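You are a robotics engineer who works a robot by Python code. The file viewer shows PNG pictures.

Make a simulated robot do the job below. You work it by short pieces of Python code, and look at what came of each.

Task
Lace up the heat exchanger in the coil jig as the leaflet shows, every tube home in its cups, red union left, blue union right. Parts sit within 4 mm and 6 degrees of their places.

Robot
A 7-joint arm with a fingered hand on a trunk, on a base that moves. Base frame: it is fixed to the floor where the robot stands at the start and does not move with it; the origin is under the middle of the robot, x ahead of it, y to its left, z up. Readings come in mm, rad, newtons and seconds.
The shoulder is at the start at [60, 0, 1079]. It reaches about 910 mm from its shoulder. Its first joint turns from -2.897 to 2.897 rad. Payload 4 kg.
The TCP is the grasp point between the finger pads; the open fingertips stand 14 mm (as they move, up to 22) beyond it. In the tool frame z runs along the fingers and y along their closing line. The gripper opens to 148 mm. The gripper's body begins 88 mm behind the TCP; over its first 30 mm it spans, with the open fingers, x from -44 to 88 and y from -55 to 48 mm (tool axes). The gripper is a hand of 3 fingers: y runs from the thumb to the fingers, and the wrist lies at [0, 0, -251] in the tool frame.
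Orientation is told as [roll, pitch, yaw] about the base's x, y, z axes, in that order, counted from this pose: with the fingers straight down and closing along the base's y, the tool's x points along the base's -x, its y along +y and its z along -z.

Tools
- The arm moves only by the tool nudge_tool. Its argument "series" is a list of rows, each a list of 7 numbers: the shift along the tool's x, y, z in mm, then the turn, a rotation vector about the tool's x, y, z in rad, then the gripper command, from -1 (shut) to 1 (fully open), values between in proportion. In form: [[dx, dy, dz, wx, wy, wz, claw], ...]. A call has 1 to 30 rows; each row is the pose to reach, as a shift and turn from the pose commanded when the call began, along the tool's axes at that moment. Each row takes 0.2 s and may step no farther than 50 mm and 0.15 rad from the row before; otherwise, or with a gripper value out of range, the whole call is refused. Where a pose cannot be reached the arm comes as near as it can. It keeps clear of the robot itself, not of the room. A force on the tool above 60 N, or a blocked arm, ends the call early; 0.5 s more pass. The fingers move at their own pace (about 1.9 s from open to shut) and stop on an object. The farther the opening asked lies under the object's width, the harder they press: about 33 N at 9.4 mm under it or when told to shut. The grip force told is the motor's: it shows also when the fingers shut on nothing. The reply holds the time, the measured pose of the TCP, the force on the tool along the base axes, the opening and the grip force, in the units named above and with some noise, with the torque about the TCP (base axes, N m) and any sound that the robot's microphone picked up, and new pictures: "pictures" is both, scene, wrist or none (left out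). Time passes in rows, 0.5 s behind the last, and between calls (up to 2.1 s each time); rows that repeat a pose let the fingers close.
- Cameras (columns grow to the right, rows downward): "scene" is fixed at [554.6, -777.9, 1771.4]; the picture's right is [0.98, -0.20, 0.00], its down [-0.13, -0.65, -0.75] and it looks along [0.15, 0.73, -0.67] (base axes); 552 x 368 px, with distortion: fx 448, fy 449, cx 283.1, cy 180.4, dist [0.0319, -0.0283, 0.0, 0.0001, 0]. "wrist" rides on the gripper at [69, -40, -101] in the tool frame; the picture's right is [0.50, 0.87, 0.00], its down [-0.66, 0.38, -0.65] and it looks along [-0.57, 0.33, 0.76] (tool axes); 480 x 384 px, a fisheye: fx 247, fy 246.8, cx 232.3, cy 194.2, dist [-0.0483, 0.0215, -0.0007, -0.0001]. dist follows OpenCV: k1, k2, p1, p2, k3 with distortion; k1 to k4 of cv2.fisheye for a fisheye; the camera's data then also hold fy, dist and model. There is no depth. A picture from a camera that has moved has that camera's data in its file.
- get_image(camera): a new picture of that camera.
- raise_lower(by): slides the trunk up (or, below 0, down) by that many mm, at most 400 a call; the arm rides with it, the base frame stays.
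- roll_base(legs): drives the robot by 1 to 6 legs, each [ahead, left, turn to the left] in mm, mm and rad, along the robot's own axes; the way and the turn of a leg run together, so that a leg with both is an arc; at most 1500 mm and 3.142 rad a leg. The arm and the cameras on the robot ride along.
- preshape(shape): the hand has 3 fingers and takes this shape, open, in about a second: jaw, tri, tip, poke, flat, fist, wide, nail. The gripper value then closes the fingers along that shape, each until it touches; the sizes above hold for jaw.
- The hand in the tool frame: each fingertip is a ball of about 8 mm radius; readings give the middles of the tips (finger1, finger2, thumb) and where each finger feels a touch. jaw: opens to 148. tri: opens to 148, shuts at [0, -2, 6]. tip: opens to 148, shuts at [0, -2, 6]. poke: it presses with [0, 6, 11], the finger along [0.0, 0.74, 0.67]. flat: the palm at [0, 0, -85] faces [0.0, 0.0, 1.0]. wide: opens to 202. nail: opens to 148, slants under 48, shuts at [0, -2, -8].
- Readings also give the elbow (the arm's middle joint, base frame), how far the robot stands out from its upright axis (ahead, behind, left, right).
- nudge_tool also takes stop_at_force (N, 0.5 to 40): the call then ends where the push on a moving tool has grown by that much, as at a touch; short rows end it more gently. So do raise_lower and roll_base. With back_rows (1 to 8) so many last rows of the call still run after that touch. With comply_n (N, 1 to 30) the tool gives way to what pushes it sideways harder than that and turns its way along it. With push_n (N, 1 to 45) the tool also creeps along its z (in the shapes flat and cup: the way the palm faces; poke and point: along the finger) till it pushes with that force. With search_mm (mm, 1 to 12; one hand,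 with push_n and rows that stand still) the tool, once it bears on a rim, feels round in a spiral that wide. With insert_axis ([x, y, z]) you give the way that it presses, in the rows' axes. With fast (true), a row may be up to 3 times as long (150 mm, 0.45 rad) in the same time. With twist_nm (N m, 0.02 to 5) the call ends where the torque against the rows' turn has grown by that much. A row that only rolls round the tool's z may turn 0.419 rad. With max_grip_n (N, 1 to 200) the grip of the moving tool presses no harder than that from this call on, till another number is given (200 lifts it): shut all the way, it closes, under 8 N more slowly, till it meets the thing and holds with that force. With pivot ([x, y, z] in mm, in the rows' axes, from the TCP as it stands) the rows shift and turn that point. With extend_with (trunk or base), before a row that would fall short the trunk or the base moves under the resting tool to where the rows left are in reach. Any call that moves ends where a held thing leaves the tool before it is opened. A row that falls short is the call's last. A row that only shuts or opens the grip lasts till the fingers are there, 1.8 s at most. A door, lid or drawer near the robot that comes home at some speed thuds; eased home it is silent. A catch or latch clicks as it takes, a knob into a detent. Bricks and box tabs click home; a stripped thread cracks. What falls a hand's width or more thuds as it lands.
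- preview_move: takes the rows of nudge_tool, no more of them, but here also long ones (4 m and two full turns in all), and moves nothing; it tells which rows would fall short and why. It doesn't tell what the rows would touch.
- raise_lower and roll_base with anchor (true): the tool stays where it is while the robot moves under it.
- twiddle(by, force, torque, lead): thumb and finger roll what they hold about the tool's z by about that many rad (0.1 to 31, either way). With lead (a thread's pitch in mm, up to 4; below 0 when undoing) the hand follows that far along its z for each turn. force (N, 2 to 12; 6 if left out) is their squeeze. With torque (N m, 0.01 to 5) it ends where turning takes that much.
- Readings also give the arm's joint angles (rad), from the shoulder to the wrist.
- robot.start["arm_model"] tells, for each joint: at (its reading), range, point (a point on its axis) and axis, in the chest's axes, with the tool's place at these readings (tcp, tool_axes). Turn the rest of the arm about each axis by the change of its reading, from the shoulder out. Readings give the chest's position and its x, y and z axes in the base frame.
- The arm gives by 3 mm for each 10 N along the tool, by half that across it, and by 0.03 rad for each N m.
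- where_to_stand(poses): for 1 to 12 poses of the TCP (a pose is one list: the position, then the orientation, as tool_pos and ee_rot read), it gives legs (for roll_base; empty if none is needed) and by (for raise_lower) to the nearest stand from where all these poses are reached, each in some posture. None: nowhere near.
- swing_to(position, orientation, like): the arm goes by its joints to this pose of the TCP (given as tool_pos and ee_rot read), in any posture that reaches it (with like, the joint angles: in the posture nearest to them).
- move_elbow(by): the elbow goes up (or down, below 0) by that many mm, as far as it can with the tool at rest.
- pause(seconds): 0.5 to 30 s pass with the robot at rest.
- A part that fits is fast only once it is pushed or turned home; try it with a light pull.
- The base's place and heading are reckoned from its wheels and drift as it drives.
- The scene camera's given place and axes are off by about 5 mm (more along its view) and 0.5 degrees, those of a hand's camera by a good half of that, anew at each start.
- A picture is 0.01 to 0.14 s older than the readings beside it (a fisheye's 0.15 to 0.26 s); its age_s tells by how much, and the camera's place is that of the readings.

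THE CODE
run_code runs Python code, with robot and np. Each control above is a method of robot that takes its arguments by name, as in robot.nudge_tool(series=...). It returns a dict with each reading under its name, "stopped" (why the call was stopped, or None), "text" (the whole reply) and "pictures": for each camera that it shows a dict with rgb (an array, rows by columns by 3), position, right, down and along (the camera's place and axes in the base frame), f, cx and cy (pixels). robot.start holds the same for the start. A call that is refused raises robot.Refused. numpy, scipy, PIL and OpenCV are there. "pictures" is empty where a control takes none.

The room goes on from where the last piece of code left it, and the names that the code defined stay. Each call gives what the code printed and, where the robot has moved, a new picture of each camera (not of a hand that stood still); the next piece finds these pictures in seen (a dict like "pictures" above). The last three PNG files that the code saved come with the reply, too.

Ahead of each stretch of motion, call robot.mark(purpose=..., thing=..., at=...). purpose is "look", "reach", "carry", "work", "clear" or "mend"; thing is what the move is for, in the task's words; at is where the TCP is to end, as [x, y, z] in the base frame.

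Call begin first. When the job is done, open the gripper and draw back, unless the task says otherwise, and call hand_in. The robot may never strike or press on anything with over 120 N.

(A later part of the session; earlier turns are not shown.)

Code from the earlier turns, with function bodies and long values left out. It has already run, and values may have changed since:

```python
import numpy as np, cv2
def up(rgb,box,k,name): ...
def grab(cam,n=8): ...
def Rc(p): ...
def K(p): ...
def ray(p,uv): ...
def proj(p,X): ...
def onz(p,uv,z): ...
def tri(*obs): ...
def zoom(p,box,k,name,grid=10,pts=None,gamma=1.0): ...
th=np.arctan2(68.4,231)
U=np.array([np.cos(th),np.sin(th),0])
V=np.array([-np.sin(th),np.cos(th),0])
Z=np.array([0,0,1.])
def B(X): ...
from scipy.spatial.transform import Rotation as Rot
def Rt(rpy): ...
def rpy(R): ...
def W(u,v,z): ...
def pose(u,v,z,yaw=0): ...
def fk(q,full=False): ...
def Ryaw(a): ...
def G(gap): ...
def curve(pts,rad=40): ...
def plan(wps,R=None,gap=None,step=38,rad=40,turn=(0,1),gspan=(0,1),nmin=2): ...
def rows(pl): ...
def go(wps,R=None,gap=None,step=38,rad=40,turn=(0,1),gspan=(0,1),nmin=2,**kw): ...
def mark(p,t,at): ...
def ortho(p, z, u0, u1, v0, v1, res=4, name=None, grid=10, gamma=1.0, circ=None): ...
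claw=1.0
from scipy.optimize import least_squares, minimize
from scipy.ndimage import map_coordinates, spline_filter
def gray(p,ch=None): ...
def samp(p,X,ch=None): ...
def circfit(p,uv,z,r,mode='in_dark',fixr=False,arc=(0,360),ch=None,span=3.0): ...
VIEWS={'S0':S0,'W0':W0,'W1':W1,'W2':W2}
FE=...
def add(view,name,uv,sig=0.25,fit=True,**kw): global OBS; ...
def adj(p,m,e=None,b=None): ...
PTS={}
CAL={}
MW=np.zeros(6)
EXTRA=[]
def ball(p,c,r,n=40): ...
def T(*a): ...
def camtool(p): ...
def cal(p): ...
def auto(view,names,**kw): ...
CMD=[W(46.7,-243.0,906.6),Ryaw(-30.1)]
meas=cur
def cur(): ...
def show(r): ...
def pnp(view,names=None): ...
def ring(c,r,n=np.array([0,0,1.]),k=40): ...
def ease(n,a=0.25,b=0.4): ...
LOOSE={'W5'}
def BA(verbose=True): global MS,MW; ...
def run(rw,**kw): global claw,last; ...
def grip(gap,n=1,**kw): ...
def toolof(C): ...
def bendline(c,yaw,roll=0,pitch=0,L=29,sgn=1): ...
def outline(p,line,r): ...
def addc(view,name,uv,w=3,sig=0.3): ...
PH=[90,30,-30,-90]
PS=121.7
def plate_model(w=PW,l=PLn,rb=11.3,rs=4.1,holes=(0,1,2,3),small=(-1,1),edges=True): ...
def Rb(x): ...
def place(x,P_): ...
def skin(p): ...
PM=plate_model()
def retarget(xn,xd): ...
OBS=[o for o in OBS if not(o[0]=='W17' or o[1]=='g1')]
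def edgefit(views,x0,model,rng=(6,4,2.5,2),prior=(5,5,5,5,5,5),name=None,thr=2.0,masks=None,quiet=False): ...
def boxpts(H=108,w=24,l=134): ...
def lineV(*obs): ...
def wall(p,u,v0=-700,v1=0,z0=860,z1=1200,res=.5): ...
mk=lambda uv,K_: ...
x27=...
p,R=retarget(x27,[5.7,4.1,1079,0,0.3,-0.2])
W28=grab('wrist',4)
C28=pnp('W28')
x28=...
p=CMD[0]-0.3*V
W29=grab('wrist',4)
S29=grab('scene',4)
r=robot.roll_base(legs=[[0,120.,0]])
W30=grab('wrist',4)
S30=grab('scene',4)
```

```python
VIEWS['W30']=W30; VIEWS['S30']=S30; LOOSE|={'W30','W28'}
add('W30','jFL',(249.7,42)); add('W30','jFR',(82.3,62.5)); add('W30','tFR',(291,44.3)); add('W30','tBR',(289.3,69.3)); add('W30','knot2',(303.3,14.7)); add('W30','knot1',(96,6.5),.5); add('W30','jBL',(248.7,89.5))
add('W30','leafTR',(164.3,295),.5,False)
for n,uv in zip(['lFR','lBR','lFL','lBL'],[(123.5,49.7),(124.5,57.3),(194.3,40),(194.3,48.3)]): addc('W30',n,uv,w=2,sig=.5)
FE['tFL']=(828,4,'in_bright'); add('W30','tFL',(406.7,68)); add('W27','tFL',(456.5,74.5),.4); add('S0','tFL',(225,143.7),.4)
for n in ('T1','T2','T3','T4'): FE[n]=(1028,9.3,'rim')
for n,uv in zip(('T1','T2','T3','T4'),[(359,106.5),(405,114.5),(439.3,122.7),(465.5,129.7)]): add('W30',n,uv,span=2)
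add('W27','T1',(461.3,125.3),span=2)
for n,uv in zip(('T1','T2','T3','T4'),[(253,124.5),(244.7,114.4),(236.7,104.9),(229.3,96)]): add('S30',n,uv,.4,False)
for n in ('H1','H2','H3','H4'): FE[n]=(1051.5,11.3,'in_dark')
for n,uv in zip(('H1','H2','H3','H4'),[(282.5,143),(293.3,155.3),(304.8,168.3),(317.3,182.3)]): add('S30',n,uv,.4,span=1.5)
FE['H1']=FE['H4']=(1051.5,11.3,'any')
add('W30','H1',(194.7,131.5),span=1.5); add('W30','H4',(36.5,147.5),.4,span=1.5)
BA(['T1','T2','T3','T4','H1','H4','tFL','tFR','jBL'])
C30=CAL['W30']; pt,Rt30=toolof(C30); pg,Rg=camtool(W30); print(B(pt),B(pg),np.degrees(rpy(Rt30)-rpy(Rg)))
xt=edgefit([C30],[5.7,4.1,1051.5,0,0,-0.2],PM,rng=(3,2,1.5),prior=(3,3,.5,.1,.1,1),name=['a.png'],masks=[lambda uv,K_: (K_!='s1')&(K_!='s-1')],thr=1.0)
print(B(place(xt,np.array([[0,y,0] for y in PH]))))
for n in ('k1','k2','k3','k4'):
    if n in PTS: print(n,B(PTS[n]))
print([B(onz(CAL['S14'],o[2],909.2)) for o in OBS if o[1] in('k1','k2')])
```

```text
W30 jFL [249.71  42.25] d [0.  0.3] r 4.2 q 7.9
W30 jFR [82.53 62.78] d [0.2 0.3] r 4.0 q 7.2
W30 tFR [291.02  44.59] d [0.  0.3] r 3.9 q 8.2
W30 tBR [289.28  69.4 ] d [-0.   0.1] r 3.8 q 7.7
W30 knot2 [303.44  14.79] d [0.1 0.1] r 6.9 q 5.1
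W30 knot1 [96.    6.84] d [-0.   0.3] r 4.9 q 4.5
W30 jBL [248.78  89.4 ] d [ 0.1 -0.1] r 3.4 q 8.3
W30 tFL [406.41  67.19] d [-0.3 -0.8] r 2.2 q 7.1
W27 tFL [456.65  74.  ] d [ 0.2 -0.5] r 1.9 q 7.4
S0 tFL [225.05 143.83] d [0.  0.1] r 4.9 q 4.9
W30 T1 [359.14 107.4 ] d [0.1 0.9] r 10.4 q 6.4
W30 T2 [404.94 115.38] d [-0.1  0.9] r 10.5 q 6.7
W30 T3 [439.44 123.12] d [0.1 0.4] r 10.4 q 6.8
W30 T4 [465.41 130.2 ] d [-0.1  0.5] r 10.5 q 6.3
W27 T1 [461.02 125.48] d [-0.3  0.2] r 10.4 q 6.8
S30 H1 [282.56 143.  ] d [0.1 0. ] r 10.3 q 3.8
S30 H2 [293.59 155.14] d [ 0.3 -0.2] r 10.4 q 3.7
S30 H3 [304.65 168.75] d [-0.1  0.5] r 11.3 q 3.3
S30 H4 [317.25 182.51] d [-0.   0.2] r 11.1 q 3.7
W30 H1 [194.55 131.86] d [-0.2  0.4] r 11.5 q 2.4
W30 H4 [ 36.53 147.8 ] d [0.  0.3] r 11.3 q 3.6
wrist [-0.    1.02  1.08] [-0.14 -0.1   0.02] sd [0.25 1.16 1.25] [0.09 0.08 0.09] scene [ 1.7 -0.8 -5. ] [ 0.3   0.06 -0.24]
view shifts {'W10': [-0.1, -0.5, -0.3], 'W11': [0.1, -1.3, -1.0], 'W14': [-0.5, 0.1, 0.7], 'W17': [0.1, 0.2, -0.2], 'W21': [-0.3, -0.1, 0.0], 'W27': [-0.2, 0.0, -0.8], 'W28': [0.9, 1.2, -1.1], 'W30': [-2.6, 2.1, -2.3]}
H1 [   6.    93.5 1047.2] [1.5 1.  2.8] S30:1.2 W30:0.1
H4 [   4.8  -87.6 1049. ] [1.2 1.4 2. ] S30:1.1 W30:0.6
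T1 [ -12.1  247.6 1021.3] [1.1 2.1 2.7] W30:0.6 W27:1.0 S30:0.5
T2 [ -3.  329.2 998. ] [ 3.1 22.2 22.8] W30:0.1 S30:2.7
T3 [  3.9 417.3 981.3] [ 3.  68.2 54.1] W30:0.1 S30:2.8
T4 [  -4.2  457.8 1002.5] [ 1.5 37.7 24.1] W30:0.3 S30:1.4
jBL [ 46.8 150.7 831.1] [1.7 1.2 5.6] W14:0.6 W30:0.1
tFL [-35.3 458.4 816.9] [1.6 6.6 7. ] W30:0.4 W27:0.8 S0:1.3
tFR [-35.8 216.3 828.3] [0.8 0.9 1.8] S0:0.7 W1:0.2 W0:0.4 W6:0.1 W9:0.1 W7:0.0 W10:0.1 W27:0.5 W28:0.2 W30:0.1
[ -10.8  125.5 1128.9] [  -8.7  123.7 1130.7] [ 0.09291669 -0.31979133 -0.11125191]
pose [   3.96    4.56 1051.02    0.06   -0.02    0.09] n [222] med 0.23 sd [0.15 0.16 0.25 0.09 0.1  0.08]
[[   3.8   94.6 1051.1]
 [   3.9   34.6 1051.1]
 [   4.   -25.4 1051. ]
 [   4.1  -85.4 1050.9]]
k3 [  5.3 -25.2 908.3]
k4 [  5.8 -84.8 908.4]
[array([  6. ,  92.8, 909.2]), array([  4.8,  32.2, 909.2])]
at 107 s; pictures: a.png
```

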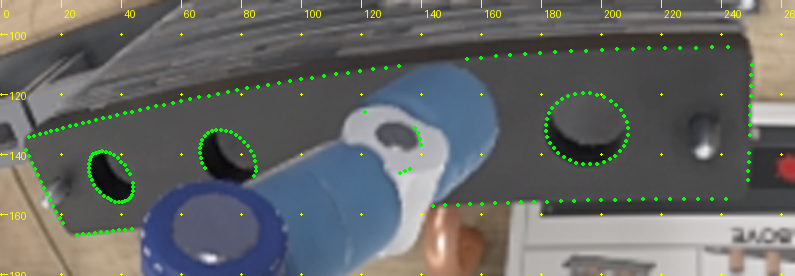

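```python
EV={}
def BA(verbose=True,it=6):
    global MW,MS,MB
    names=sorted({o[1] for o in OBS if sum(1 for o2 in OBS if o2[1]==o[1])>=2}); ob=[o for o in OBS if o[1] in names]
    vs=[v for v in VIEWS if v[0]=='W' and any(o[0]==v for o in ob)]
    X0=np.array([PTS[n] if n in PTS else tri(*[(CAL.get(o[0],VIEWS[o[0]]),o[2]) for o in ob if o[1]==n])[0] for n in names])
    ix={n:i for i,n in enumerate(names)}; byv={v:[o for o in ob if o[0]==v] for v in VIEWS}; byv={v:(np.array([ix[o[1]] for o in os]),np.array([o[2] for o in os]),np.array([o[3] for o in os])[:,None]) for v,os in byv.items() if os}
    def cams(x):
        C={v:adj(VIEWS[v],x[6:12]) for v in VIEWS if v[0]=='S'}
        for i,v in enumerate(vs): C[v]=adj(VIEWS[v],x[:6],x[18+6*i:24+6*i],x[12:15] if v=='W0' else (x[15:18] if int(v[1:])>=30 else None))
        return C
    n0=18+6*len(vs); sg=np.r_[[2.5]*3,[.005]*3,5,5,8,[.009]*3,5,5,.006,5,5,.004,np.concatenate([np.array([.7,.7,.7,.002,.002,.002])*(3 if v in LOOSE else 1) for v in vs])]
    def f(x,C=None):
        C=C or cams(x); X=x[n0:].reshape(-1,3); r=[x[:n0]/sg]; D={n:X[i] for n,i in ix.items()}
        for e in EXTRA: r.append(np.atleast_1d(e(D,x[:6])))
        for v,(ii,uv,s_) in byv.items(): r.append(((proj(C[v],X[ii])-uv)/s_).ravel())
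        return np.concatenate(r)
    x=np.r_[MW,MS,EV.get('b',np.zeros(6)),np.concatenate([EV.get(v,np.zeros(6)) for v in vs]),X0.ravel()]; sc=np.r_[sg,np.ones(X0.size)]
    for k in range(it):
        C=cams(x); r=f(x,C); w=1/np.sqrt(np.sqrt(1+(r/1.5)**2)); w[:n0]=1
        if k<3:
            J=np.zeros((len(r),len(x)))
            for j in range(len(x)):
                y=x.copy(); y[j]+=1e-3*sc[j]; J[:,j]=(f(y,C if j>=n0 else None)-r)/1e-3
        A=J*w[:,None]; dx=-np.linalg.solve(A.T@A+1e-6*np.eye(len(x)),A.T@(r*w)); x=x+dx*sc
    sd=np.sqrt(np.diag(np.linalg.inv(A.T@A+1e-6*np.eye(len(x)))))*sc
    MW=x[:6]; MS=x[6:12]; MB=x[15:18]; EV['b']=x[12:18]; CAL.update(cams(x)); X=x[n0:].reshape(-1,3)
    for i,v in enumerate(vs): EV[v]=x[18+6*i:24+6*i]
    for n,i in ix.items(): PTS[n]=X[i]
    print('step',np.abs(dx).max().round(3),'wrist',x[:3].round(2),np.degrees(x[3:6]).round(2),'sd',sd[:3].round(2),'scene',x[6:9].round(1),np.degrees(x[9:12]).round(2),'base',MB.round(4))
    print('view shifts',{v:np.round([EV[v][:3]@U,EV[v][:3]@V,EV[v][2]],1).tolist() for v in vs[-6:]})
    for n,i in ix.items():
        if verbose is True or (verbose and n in verbose): print(n,B(X[i]),sd[n0+3*i:n0+3*i+3].round(1),' '.join('%s:%.1f'%(o[0],np.linalg.norm(proj(CAL[o[0]],X[i])-o[2])) for o in ob if o[1]==n))
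for k,n in enumerate(('T1','T2','T3','T4')): PTS[n]=W(-13,244+60*k,1027)
EXTRA.append(lambda X,m:[(X['T%d'%k][2]-X['T1'][2])/.5 for k in (2,3,4)])
LOOSE.discard('W30')
OBS=[o for o in OBS if not(o[1]=='tFL')]
BA(['T1','T2','T3','T4','H1','H4','tFR','jBL','colL','colR','qL','qR','k3','k4','g1'])
C30=CAL['W30']; pt,Rt30=toolof(C30); pg,Rg=camtool(W30); print(B(pt),B(pg),np.degrees(rpy(Rt30)-rpy(Rg)))
xt=edgefit([C30],[5.7,4.1,1051.5,0,0,-0.2],PM,rng=(3,2,1.5),prior=(3,3,.5,.1,.1,1),masks=[lambda uv,K_: (K_!='s1')&(K_!='s-1')],thr=1.0)
```

```text
step 0.002 wrist [-0.02  2.47  0.97] [-0.12 -0.09  0.08] sd [0.24 1.08 1.18] scene [ 2.9  1.  -6. ] [ 0.47  0.06 -0.17] base [-0.4757  2.0456 -0.0008]
view shifts {'W14': [-0.2, 0.5, 0.9], 'W17': [-0.1, -0.1, -0.2], 'W21': [-0.2, 0.1, -0.0], 'W27': [-0.0, -0.3, 0.3], 'W28': [0.9, 0.9, -0.6], 'W30': [0.0, 0.0, -1.0]}
H1 [   6.7   94.1 1052.6] [1.  0.6 1.9] S30:0.0 W30:0.0
H4 [   7.   -85.6 1051.9] [0.9 0.8 1.6] S30:0.2 W30:0.1
T1 [ -11.6  244.9 1027.1] [0.8 1.2 1.8] W30:0.1 W27:0.1 S30:0.0
T2 [ -11.3  305.1 1027.1] [0.9 1.5 1.9] W30:0.0 S30:0.1
T3 [ -11.2  365.4 1027.1] [1.  1.8 1.9] W30:0.0 S30:0.1
T4 [ -10.9  425.7 1027.1] [1.1 2.2 1.9] W30:0.0 S30:0.2
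colL [  7.6 126.2 915.2] [0.7 0.7 1.6] W1:0.4 W6:0.1 S0:0.1 W9:0.1 W7:0.1
colR [   6.3 -117.4  916.1] [0.6 0.3 1.5] S0:0.1 W1:0.3 W2:0.1 W3:0.0 W4:0.0 W5:0.1 W6:0.1 W9:0.1 W7:0.3
g1 [ 131.1 -194.1  927.1] [0.7 0.6 1.7] S17:0.1 W17:0.0
jBL [ 50.2 151.6 826. ] [1.4 1.  4.6] W14:0.2 W30:0.1
k3 [  6.5 -25.3 909.3] [0.7 0.4 1.7] W9:0.0 S9:0.0
k4 [  6.9 -84.9 909.5] [0.7 0.5 1.6] W9:0.0 S9:0.0
qL [ 286.  -197.4  828.8] [1.3 0.8 2.7] S17:0.1 W17:0.0
qR [ 286.1 -442.2  829.5] [1.1 0.8 1.9] W1:0.1 W2:0.2 S17:0.1 W17:0.0
tFR [-34.3 217.4 828.2] [0.7 0.7 1.7] S0:0.3 W1:0.2 W0:0.4 W6:0.1 W9:0.2 W7:0.0 W10:0.1 W27:0.2 W28:0.1 W30:0.1
[  -8.6  125.3 1129.7] [  -8.7  123.7 1130.7] [ 0.00075179  0.02759889 -0.06789335]
pose [   6.85    4.31 1051.92    0.03   -0.02    0.  ] n [222] med 0.24 sd [0.15 0.18 0.25 0.09 0.1  0.08]
at 107 s; pictures: none, as the robot has not moved
```

```python
def cal(p): return adj(p,MW,None,MB)
def meas():
    p=robot.get_image(camera='wrist')['pictures']['wrist']; return camtool(adj(p,np.zeros(6),None,MB))
CMD[0]=W(-7.9,125.6,1131)
mark('reach','first tube',W(-11.6,244.9,1017))
r=go([W(-11.4,245,1105),W(-11.4,245,1046)],R=Ryaw(-30),gap=42,step=36,rad=40)
W31=grab('wrist',4); VIEWS['W31']=W31
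auto('W31',['jFL','tFR','tBR','knot2','T1','H1'])
C31=pnp('W31')
zoom(W31,(0,0,480,340),3,'a.png',grid=20,gamma=0.7)
```

```text
t 108.7 stop None | uvz [ -13.9  244.1 1045.1] | cam [ -13.2  243.8 1046.3] [ -0.11   0.11 -30.18] | cmd [ -11.4  245.  1046. ] [  0.   0. -30.]
    F(uvz) [0.5 0.6 0.1] M [-0.    0.03  0.  ] gap 42.5 grip 0.1
    fingertips: [[25.4, 14.4, 6.7], [-24.8, 14.3, 6.3], [0.7, -29.1, 6.0]]
    joint angles: [-0.052, 0.394, 0.747, 1.908, -0.323, 0.963, -0.094]
    trunk travel left (down, up): [-587.0, 3.0]
W31 jFL [161.51  66.64] d [-0.6  0.1] r 4.1 q 6.9
W31 tFR [211.67  63.1 ] d [-0.2  0.2] r 4.1 q 6.7
W31 tBR [212.73  94.16] d [-0.2  0.2] r 4.1 q 7.4
W31 knot2 [227.01  22.53] d [-0.5 -0.1] r 6.9 q 4.6
W31 T1 [233.58 158.62] d [-1.  -1.9] r 9.1 q 1.6
W31 H1 [ 31.78 209.94] d [-0.3  0.6] r 11.3 q 4.4
W31 tool by picture [ -12.1  242.8 1046. ] [ -0.27   0.3  -30.63] given [ -13.3  242.2 1046.3] res 2.0
at 109 s; pictures: scene, wrist, a.png
```

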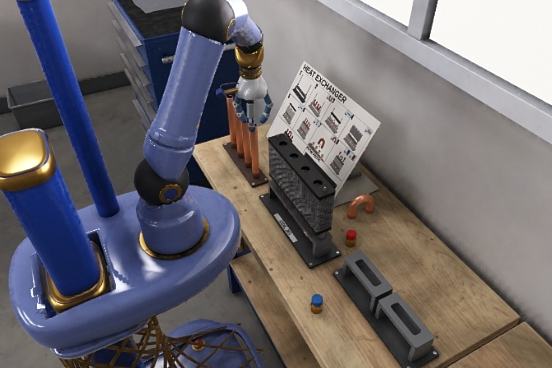

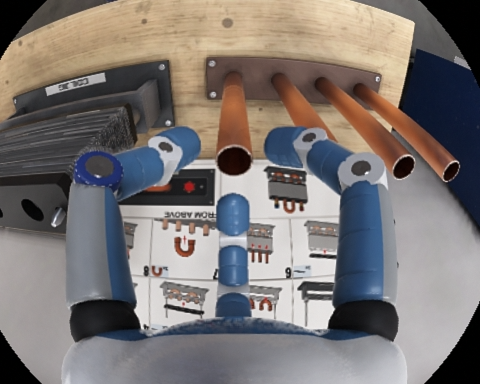

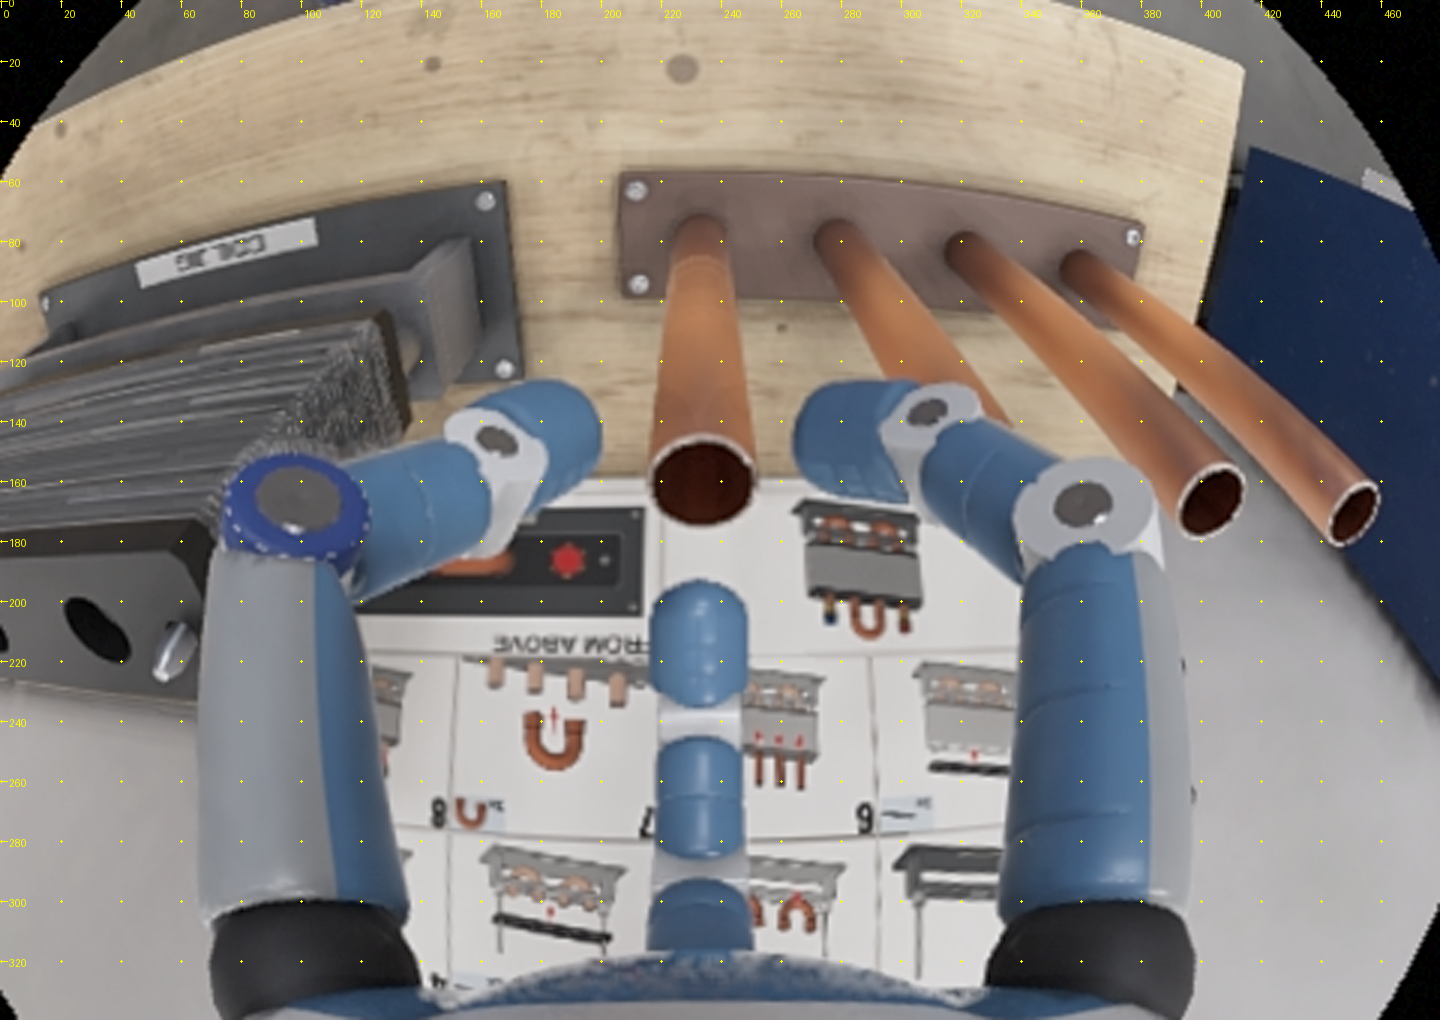

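```python
def pnp(view,names=None):
    p=cal(VIEWS[view]); os=[o for o in OBS if o[0]==view and o[1] in PTS and (names is None or o[1] in names)]
    f=lambda e: np.r_[np.concatenate([(proj(adj(p,np.zeros(6),e),PTS[o[1]])-o[2])/o[3] for o in os]),e/np.array([2,2,2,.003,.003,.003])]
    e=least_squares(f,np.zeros(6),x_scale=[1,1,1,.002,.002,.002],loss='soft_l1').x
    C=adj(p,np.zeros(6),e); pt,Rt_=toolof(C); print(view,'tool by picture',B(pt),np.degrees(rpy(Rt_)-[0,0,th]).round(2),'given',B(toolof(p)[0]),'res',(np.abs(f(e)[:-6]).max()*.25).round(2))
    return C
OBS=[o for o in OBS if not(o[0]=='W31' and o[1]=='T1')]
auto('W31',['jBL','T3','T4'])
C31=pnp('W31')
def tubetop(C,guess,z):
    uv,rr,q=circfit(C,proj(C,guess),z,9.7,'in_dark',span=2); X=onz(C,uv,z); print('top',B(X),'r',round(rr,2),'q',round(q,1)); return X
X=tubetop(C31,PTS['T1'],1027.1); d=X-toolof(C31)[0]; d[2]=0; print(d@U,d@V)
assert np.linalg.norm(d)<3
p=CMD[0]+d; p[2]=1017
go([p],step=12,gap=36)
def shut(F):
    for k in range(3):
        r=run([[0,0,0,0,0,0,-1.]],max_grip_n=F)
        if r['grip_force']>0.7*F: break
    return r
r=shut(20)
```

```text
W31 jBL [167.73 122.7 ] d [-1.3  0.7] r 4.2 q 7.5
W31 T3 [403.99 164.9 ] d [ 1.1 -1.6] r 8.9 q 1.9
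W31 T4 [450.78 171.12] d [1.  0.5] r 10.5 q 6.5
W31 tool by picture [ -12.4  243.4 1045.5] [ -0.06   0.35 -30.3 ] given [ -13.2  243.8 1046.3] res 1.31
top [ -10.7  244.  1027.1] r 9.92 q 7.7
1.7200882146783414 0.6155649255596299
t 110.6 stop None | uvz [ -11.1  246.8 1016.8] | cam [ -10.8  246.  1016. ] [ -0.15   0.08 -30.16] | cmd [  -9.7  245.6 1017. ] [  0.   0. -30.]
    F(uvz) [0.9 0.2 1.4] M [ 0.   -0.02  0.02] gap 36.2 grip 0.1
    fingertips: [[22.2, 13.0, 5.9], [-22.3, 12.7, 6.4], [-0.5, -26.0, 6.2]]
    joint angles: [-0.087, 0.452, 0.71, 1.927, -0.374, 0.897, -0.058]
    trunk travel left (down, up): [-587.0, 3.0]
t 112.1 stop None | uvz [ -11.5  246.7 1016.4] | cam [ -11.2  245.9 1015.6] [ -0.16   0.1  -30.15] | cmd [  -9.7  245.6 1017. ] [  0.   0. -30.]
    F(uvz) [-0.6 -0.5  0.6] M [ 0.05  0.05 -0.03] gap 18.3 grip 14.0
    mean force: [0.18, -0.07, 0.07]
    fingertips: [[13.9, 8.5, 5.7], [-12.2, 7.2, 5.6], [-0.1, -15.9, 5.2]]
    touch: [[11.3, 5.8, 5.5], [-8.2, 4.8, 4.5], [0.9, -11.0, 5.2]]
    joint angles: [-0.087, 0.454, 0.71, 1.929, -0.374, 0.895, -0.056]
    trunk travel left (down, up): [-587.0, 3.0]
t 112.4 stop None | uvz [ -11.4  246.7 1016.4] | cam [ -11.1  246.  1015.6] [ -0.15   0.1  -30.16] | cmd [  -9.7  245.6 1017. ] [  0.   0. -30.]
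    F(uvz) [-1.2  0.1  0.6] M [ 0.03 -0.01  0.02] gap 18.3 grip 14.3
    mean force: [0.07, -0.02, 0.24]
    fingertips: [[13.9, 8.5, 5.7], [-12.2, 7.2, 5.6], [-0.1, -15.9, 5.2]]
    touch: [[11.0, 6.5, 6.2], [-8.3, 5.7, 5.1], [1.2, -11.1, 5.0]]
    joint angles: [-0.087, 0.454, 0.71, 1.929, -0.374, 0.895, -0.056]
    trunk travel left (down, up): [-587.0, 3.0]
at 112 s; pictures: scene, wrist
```

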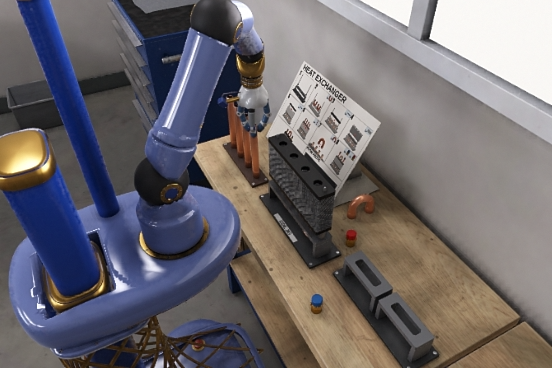

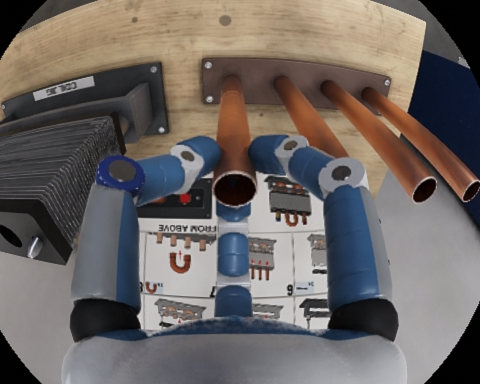

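```python
mark('carry','first tube',W(6.9,-85.7,1078))
r=go([CMD[0]+[0,0,170]],step=26)
W32=grab('wrist',4); VIEWS['W32']=W32; S32=grab('scene',4)
zoom(W32,(120,0,400,230),5,'a.png',grid=20,gamma=0.8); zoom(S32,(200,30,330,200),6,'b.png')
```

```text
t 114.7 stop None | uvz [ -10.7  245.3 1186.4] | cam [ -10.1  246.5 1187.1] [ -0.     0.08 -30.06] | cmd [  -9.7  245.6 1187. ] [  0.   0. -30.]
    F(uvz) [ 1.3  0.6 -0.9] M [-0.01  0.01  0.03] gap 18.2 grip 20.2
    fingertips: [[13.8, 8.6, 4.6], [-12.2, 7.2, 5.6], [-0.1, -15.9, 5.2]]
    touch: [[11.2, 5.4, 5.3], [-7.1, 5.2, 5.1], [0.4, -12.4, 4.3]]
    joint angles: [-0.012, 0.246, 0.785, 1.616, -0.176, 1.354, -0.223]
    trunk travel left (down, up): [-587.0, 3.0]
at 115 s; pictures: scene, wrist, a.png, b.png
```

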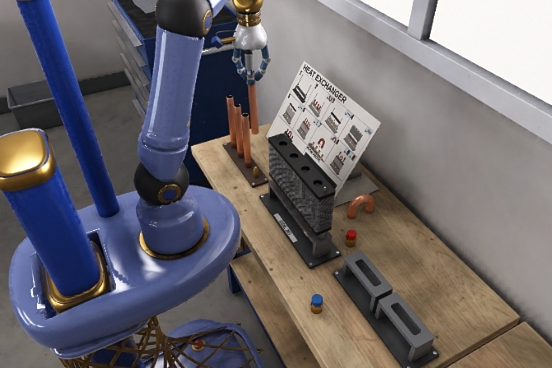

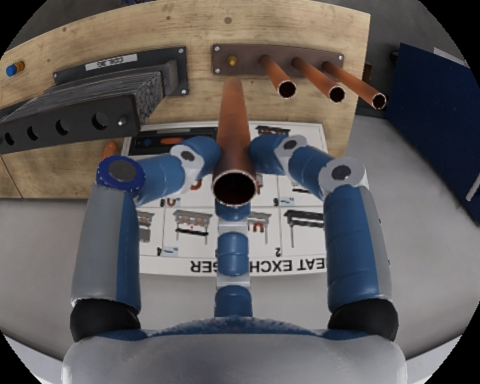

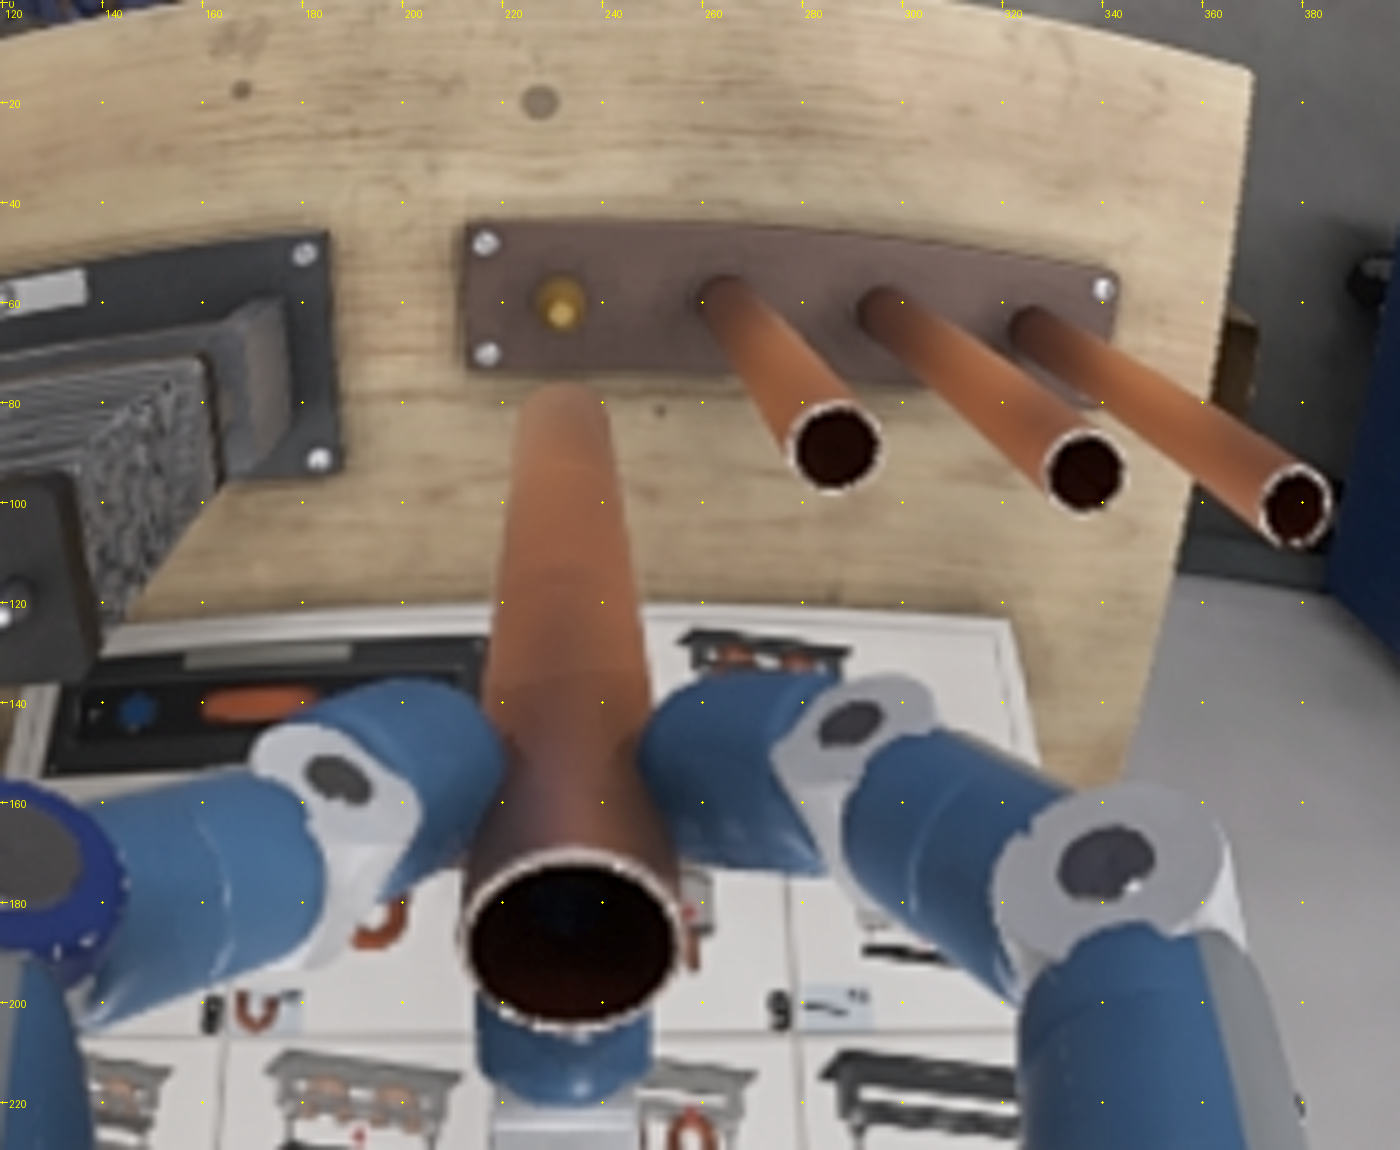

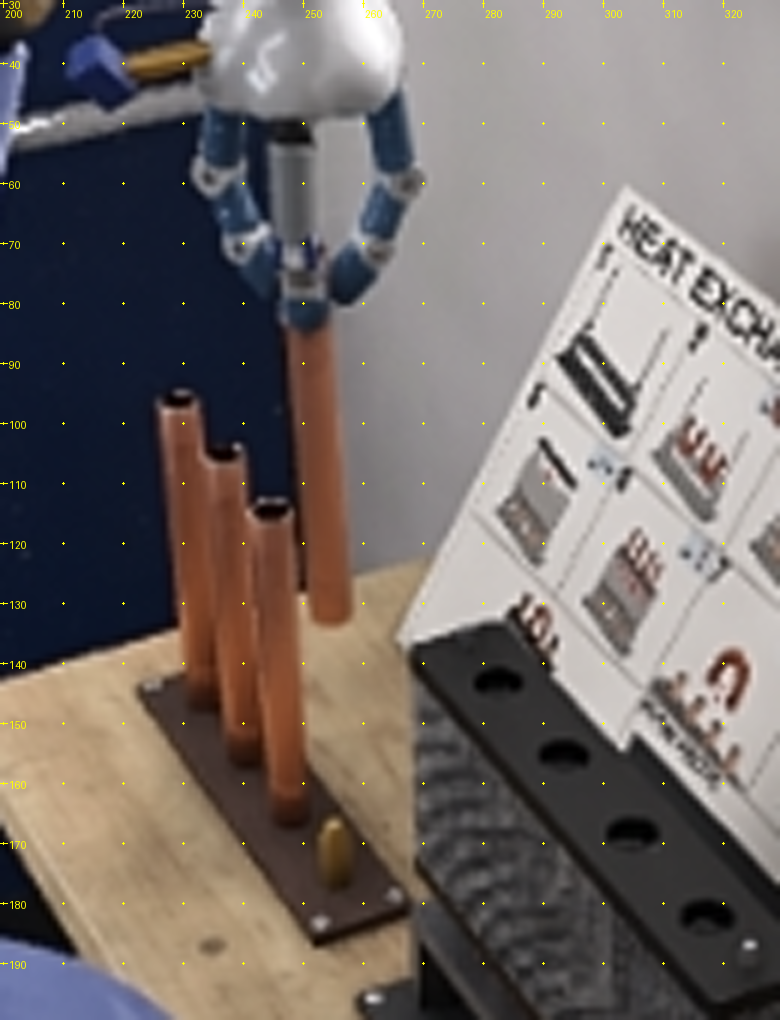

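```python
r=go([W(-5,225,1275),W(7.3,-85.7,1275),W(7.3,-85.7,1249)],R=Ryaw(-30),step=38,rad=[50,18])
W33=grab('wrist',4); VIEWS['W33']=W33; S33=grab('scene',4)
zoom(W33,(150,20,400,220),5,'a.png',grid=10,gamma=0.7); zoom(S33,(280,90,360,210),8,'b.png')
```

```text
t 118.4 stop None | uvz [   6.1  -87.  1248.1] | cam [   6.9  -84.6 1247.6] [ -0.1    0.12 -30.21] | cmd [   7.3  -85.7 1249. ] [  0.   0. -30.]
    F(uvz) [ 0.3 -0.4 -1.1] M [-0.01 -0.03 -0.01] gap 18.6 grip 19.7
    fingertips: [[15.0, 9.0, 5.2], [-11.1, 7.4, 4.3], [-0.1, -15.9, 5.2]]
    touch: [[11.0, 5.3, 5.6], [-6.8, 4.7, 4.6], [1.5, -10.7, 4.8]]
    joint angles: [0.508, -0.019, 0.298, 1.672, 0.005, 1.487, -1.253]
    trunk travel left (down, up): [-587.0, 3.0]
at 118 s; pictures: scene, wrist, a.png, b.png
```

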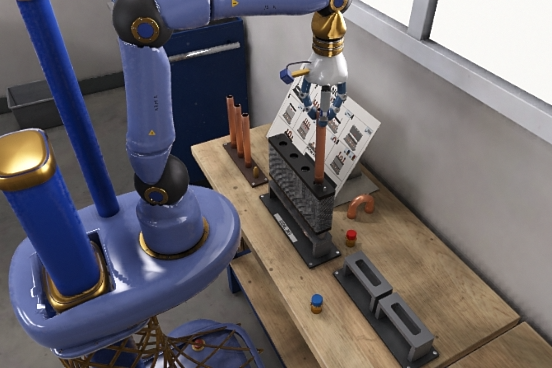

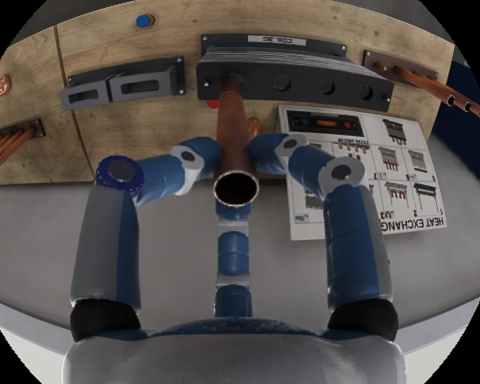

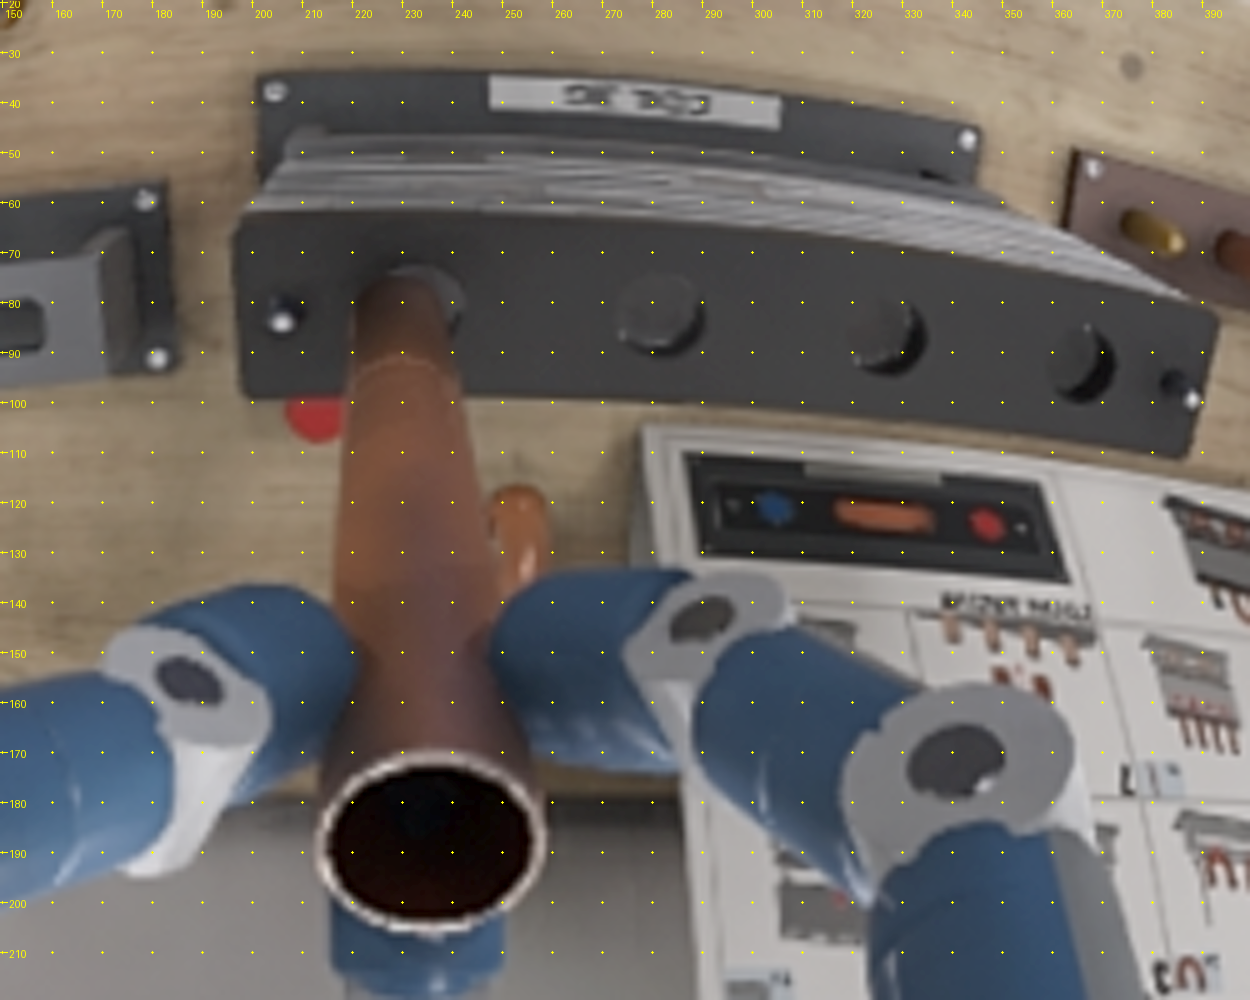

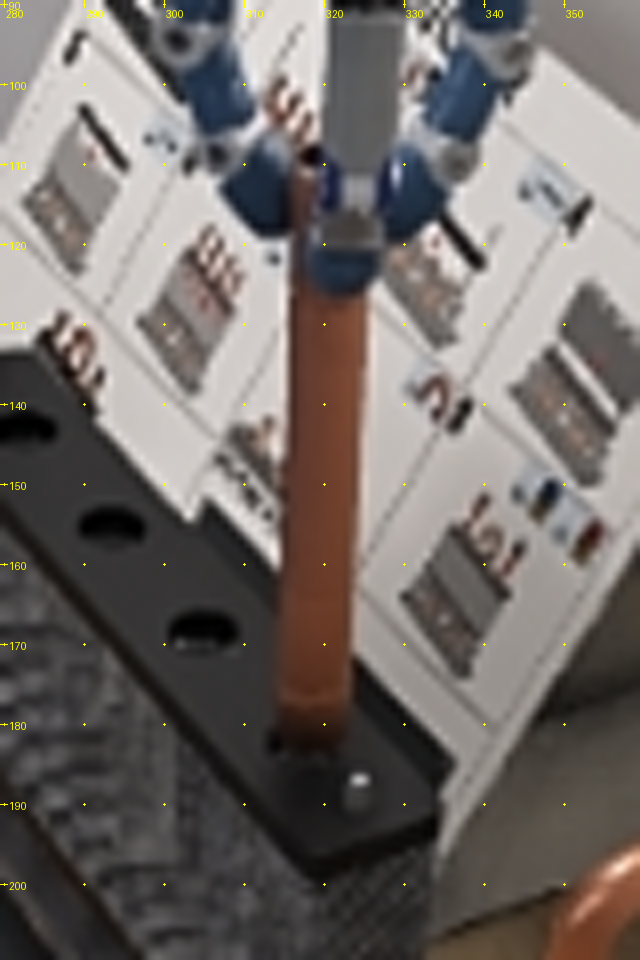

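```python
def chan(p):
    if 'gc' not in p:
        a=np.log(p['rgb'].astype(float)+15); p['gc']=[spline_filter(40*c,3) for c in (a.mean(2),2.0*(a[...,0]-a[...,1]))]
    return p['gc']
def findedge(p,uv,n,rg,thr=2.0):
    s=np.arange(-rg-1,rg+1.01,.125); q=uv[:,None]+n[:,None]*s[None,:,None]
    d=0
    for c in chan(p):
        g=map_coordinates(c,[q[...,1],q[...,0]],order=3,prefilter=False,mode='nearest'); d=d+(g[:,8:]-g[:,:-8])**2
    d=np.sqrt(d); sc=s[4:-4]; j=np.argmax(d*np.exp(-(sc/rg)**2*0.7),1); i=np.arange(len(j))
    for _ in range(6): j=np.clip(j+(d[i,np.minimum(j+1,d.shape[1]-1)]>d[i,j])-(d[i,np.maximum(j-1,0)]>d[i,j]).astype(int),0,d.shape[1]-1)
    h,w_=p['rgb'].shape[:2]; iu=np.clip(uv.round().astype(int),0,[w_-1,h-1])
    if 'gskin' not in p: p['gskin']=skin(p)
    return uv+n*sc[j][:,None],(d[i,j]>thr)&(j>0)&(j<d.shape[1]-1)&~p['gskin'][iu[:,1],iu[:,0]]
TL=200.
def tubepts(p,x,ss,end=True):
    top=W(*x[:3]); ax=W(x[3],x[4],x[2]-TL)-top; ax/=np.linalg.norm(ax); R_=x[5]; out=[]; tg=[]
    w=p['position']-top; w=w-(w@ax)*ax; D=np.linalg.norm(w); e1=w/D; e2=np.cross(ax,e1); c=R_/D
    for sg in(-1,1):
        out.append(top+ss[:,None]*ax+R_*(c*e1+sg*np.sqrt(1-c*c)*e2)); tg.append(np.tile(ax,(len(ss),1)))
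    if p['model']=='fisheye':
        t=np.linspace(0,2*np.pi,40,endpoint=False); out.append(top+9.9*(np.cos(t)[:,None]*e1+np.sin(t)[:,None]*e2)); tg.append(-np.sin(t)[:,None]*e1+np.cos(t)[:,None]*e2)
        if end:
            t=np.linspace(-.9,.9,11); out.append(top+TL*ax+x[6]*(np.cos(t)[:,None]*e1+np.sin(t)[:,None]*e2)); tg.append(-np.sin(t)[:,None]*e1+np.cos(t)[:,None]*e2)
    return np.concatenate(out),np.concatenate(tg)
def tubefit(views,x0,prior=(3,3,2,8,8,.5,.5),rng=(6,4,2,1.5),name=None,end=True,smax=185):
    x=np.array(x0,float); x0=x.copy(); SS=[np.arange(40,smax,4.) if p['model']=='fisheye' else np.arange(45,smax,4.) for p in views]
    for rg in rng:
        M=[]
        for p,ss in zip(views,SS):
            X,Tg=tubepts(p,x,ss,end); uv=proj(p,X); tg=proj(p,X+.3*Tg)-uv; tg/=np.linalg.norm(tg,axis=1,keepdims=True); n=np.c_[-tg[:,1],tg[:,0]]
            m,ok=findedge(p,uv,n,rg if p['model']=='fisheye' else min(rg,2.5)); M.append((p,ss,m,ok,n))
        def e(x): return np.concatenate([((proj(p,tubepts(p,x,ss,end)[0])-m)*n).sum(1)[ok] for p,ss,m,ok,n in M])
        def f(x): r=e(x)/.4; return np.r_[0.5*np.sign(r)*np.sqrt(np.log1p(r*r)),(x-x0)/np.array(prior)]
        res=least_squares(f,x); x=res.x
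    print('tube',x.round(2),'n',[int(m[3].sum()) for m in M],'med',np.median(np.abs(e(x))).round(2),'sd',np.sqrt(np.diag(np.linalg.inv(res.jac.T@res.jac))).round(2))
    for (p,ss,m,ok,n),nm in zip(M,name or []):
        uv=proj(p,tubepts(p,x,ss,end)[0]); b=(max(0,int(uv[:,0].min())-20),max(0,int(uv[:,1].min())-15),int(uv[:,0].max())+20,int(uv[:,1].max())+15)
        zoom(p,b,int(1100/(b[3]-b[1])),nm,grid=20,pts=uv,gamma=0.6)
    return x
STAT=['jFL','jFR','hFL','tFR','knot2','knot1']
auto('W33',STAT)
add('W33','rodR',(206,83.8),.3,False); add('W33','rodL',(388,99.2),.3,False)
for n in ['lFR','lBR','lFL','lBL']: addc('W33',n,proj(cal(W33),PTS[n]),w=2,sig=.5)
C33=pnp('W33'); CS=adj(S33,MS)
mkp=lambda uv,K_: (K_!='s1')&(K_!='s-1')&((uv[:,0]<216)|(uv[:,0]>246))
xt=edgefit([C33],[6.9,4.3,1051.9,0,0,0],PM,rng=(3,2,1.5),prior=(3,3,.3,.1,.1,1),masks=[mkp],thr=1.0)
xa=tubefit([C33],[7,-84,1259,7,-89,10.9,10.5],name=['a.png'])
xb=tubefit([C33,CS],xa,name=['c.png','b.png'],end=False)
```

```text
W33 jFL [343.23  47.24] d [ 0.9 -0.5] r 3.2 q 9.0
W33 jFR [204.39  37.94] d [ 0.6 -0.2] r 4.1 q 7.2
W33 hFL [178.81  59.71] d [ 0.8 -0.3] r 3.9 q 6.6
W33 tFR [367.99  53.1 ] d [ 0.4 -0.2] r 3.2 q 7.5
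W33 knot2 [375.84  32.83] d [ 0.7 -0. ] r 6.7 q 4.2
W33 knot1 [222.1  -65.92] d [ -1.4 -60.2] r 5.1 q 0.3
W33 tool by picture [   7.8  -86.  1245.7] [ -0.07   0.12 -30.22] given [   6.9  -84.6 1247.6] res 59.67
pose [   6.61    3.88 1051.8    -0.01   -0.01    0.13] n [238] med 0.25 sd [0.15 0.19 0.27 0.09 0.1  0.11]
tube [   7.7   -84.62 1254.73    7.32  -90.11   10.99   10.42] n [119] med 0.21 sd [0.54 0.1  0.66 0.77 0.22 0.13 0.48]
tube [   7.26  -84.6  1255.24    4.26  -90.37   10.81   10.42] n [108, 70] med 0.25 sd [0.45 0.11 0.56 0.67 0.24 0.11 0.5 ]
at 118 s; pictures: a.png, c.png, b.png
```

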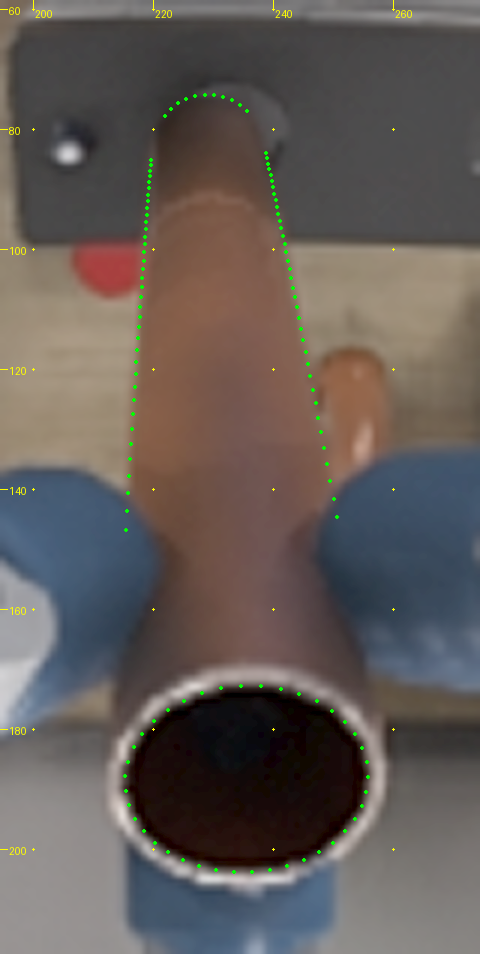

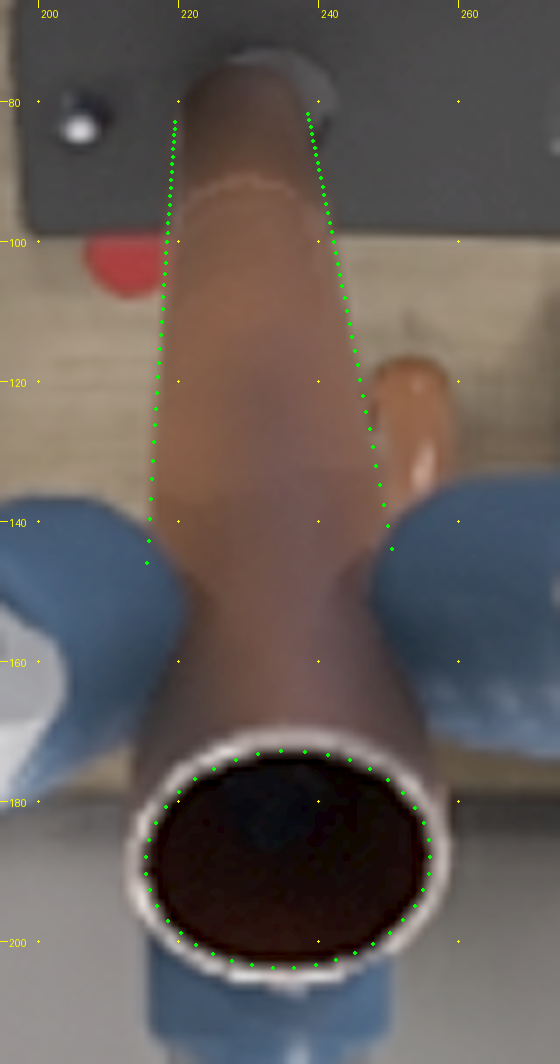

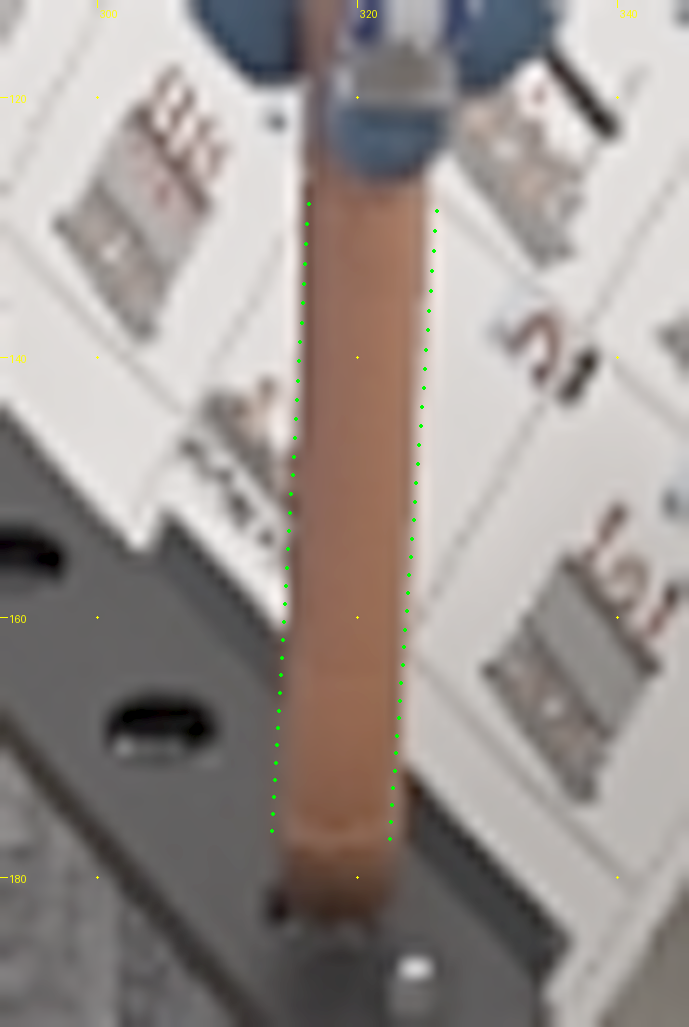

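```python
OBS=[o for o in OBS if not(o[0]=='W33' and o[1]=='knot1')]
C33=pnp('W33')
xt=edgefit([C33],[6.9,4.3,1051.9,0,0,0],PM,rng=(3,2,1.5),prior=(3,3,.3,.1,.1,1),masks=[mkp],thr=1.0)
xa=tubefit([C33],[7,-84,1258,7,-89,10.9,10.4])
def tubetarget(x,hole,zb):
    top=W(*x[:3]); bot=W(x[3],x[4],x[2]-TL); ax=(bot-top)/np.linalg.norm(bot-top); Rd=Rot.from_rotvec(np.cross(ax,-Z)).as_matrix()
    h=np.array(hole,float).copy(); h[2]=zb
    return h+Rd@(CMD[0]-bot),Rd@CMD[1]
hole=place(xt,np.array([0,-90,0.])); print(B(hole))
p,R=tubetarget(xa,hole,xa[2]-TL-1); print(B(p),np.degrees(rpy(R)-[0,0,th]))
pl=[(CMD[0]+(p-CMD[0])*f,CMD[1]@Rot.from_rotvec(f*Rot.from_matrix(CMD[1].T@R).as_rotvec()).as_matrix(),claw) for f in (.6,1)]+[(p+[0,0,-d],R,claw) for d in (1.5,4,7,11,16,22,28,32,34)]
r=run(rows(pl),stop_at_force=3)
W34=grab('wrist',4); VIEWS['W34']=W34; S34=grab('scene',4)
zoom(W34,(150,20,400,220),5,'a.png',grid=10,gamma=0.7); zoom(S34,(280,90,360,210),8,'b.png')
```

```text
W33 tool by picture [   7.7  -85.9 1246.4] [ -0.12   0.11 -30.23] given [   6.9  -84.6 1247.6] res 1.02
pose [   6.66    3.98 1051.88   -0.     -0.01    0.13] n [236] med 0.24 sd [0.15 0.18 0.26 0.09 0.1  0.11]
tube [   7.78  -84.46 1255.22    7.15  -90.15   10.99   10.34] n [119] med 0.22 sd [0.53 0.1  0.66 0.76 0.22 0.13 0.48]
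[   6.9  -86.  1051.9]
[   6.4  -87.1 1248. ] [  1.50002746   0.65608882 -29.99141108]
t 120.3 stop stopped in row 7: the force on the tool changed by as much as was asked; the commanded pose now lies on the row's line, as far along as the tool got | uvz [   5.2  -88.3 1238.2] | cam [   4.9  -87.1 1239.9] [  1.18   0.69 -30.08] | cmd [   6.4  -87.1 1239.9] [  1.5    0.66 -29.99]
    F(uvz) [-0.1  0.3 -1.1] M [0. 0. 0.] gap 19.0 grip 20.2
    fingertips: [[15.6, 8.3, 5.0], [-12.2, 6.8, 5.5], [-0.1, -15.9, 5.2]]
    touch: [[11.6, 6.4, 5.5], [-7.0, 5.3, 5.4], [1.3, -10.3, 5.1]]
    joint angles: [0.517, -0.023, 0.283, 1.703, 0.031, 1.463, -1.281]
    trunk travel left (down, up): [-587.0, 3.0]
    stopped in row 7: the force on the tool changed by as much as was asked; the commanded pose now lies on the row's line, as far along as the tool got
at 120 s; pictures: scene, wrist, a.png, b.png
```

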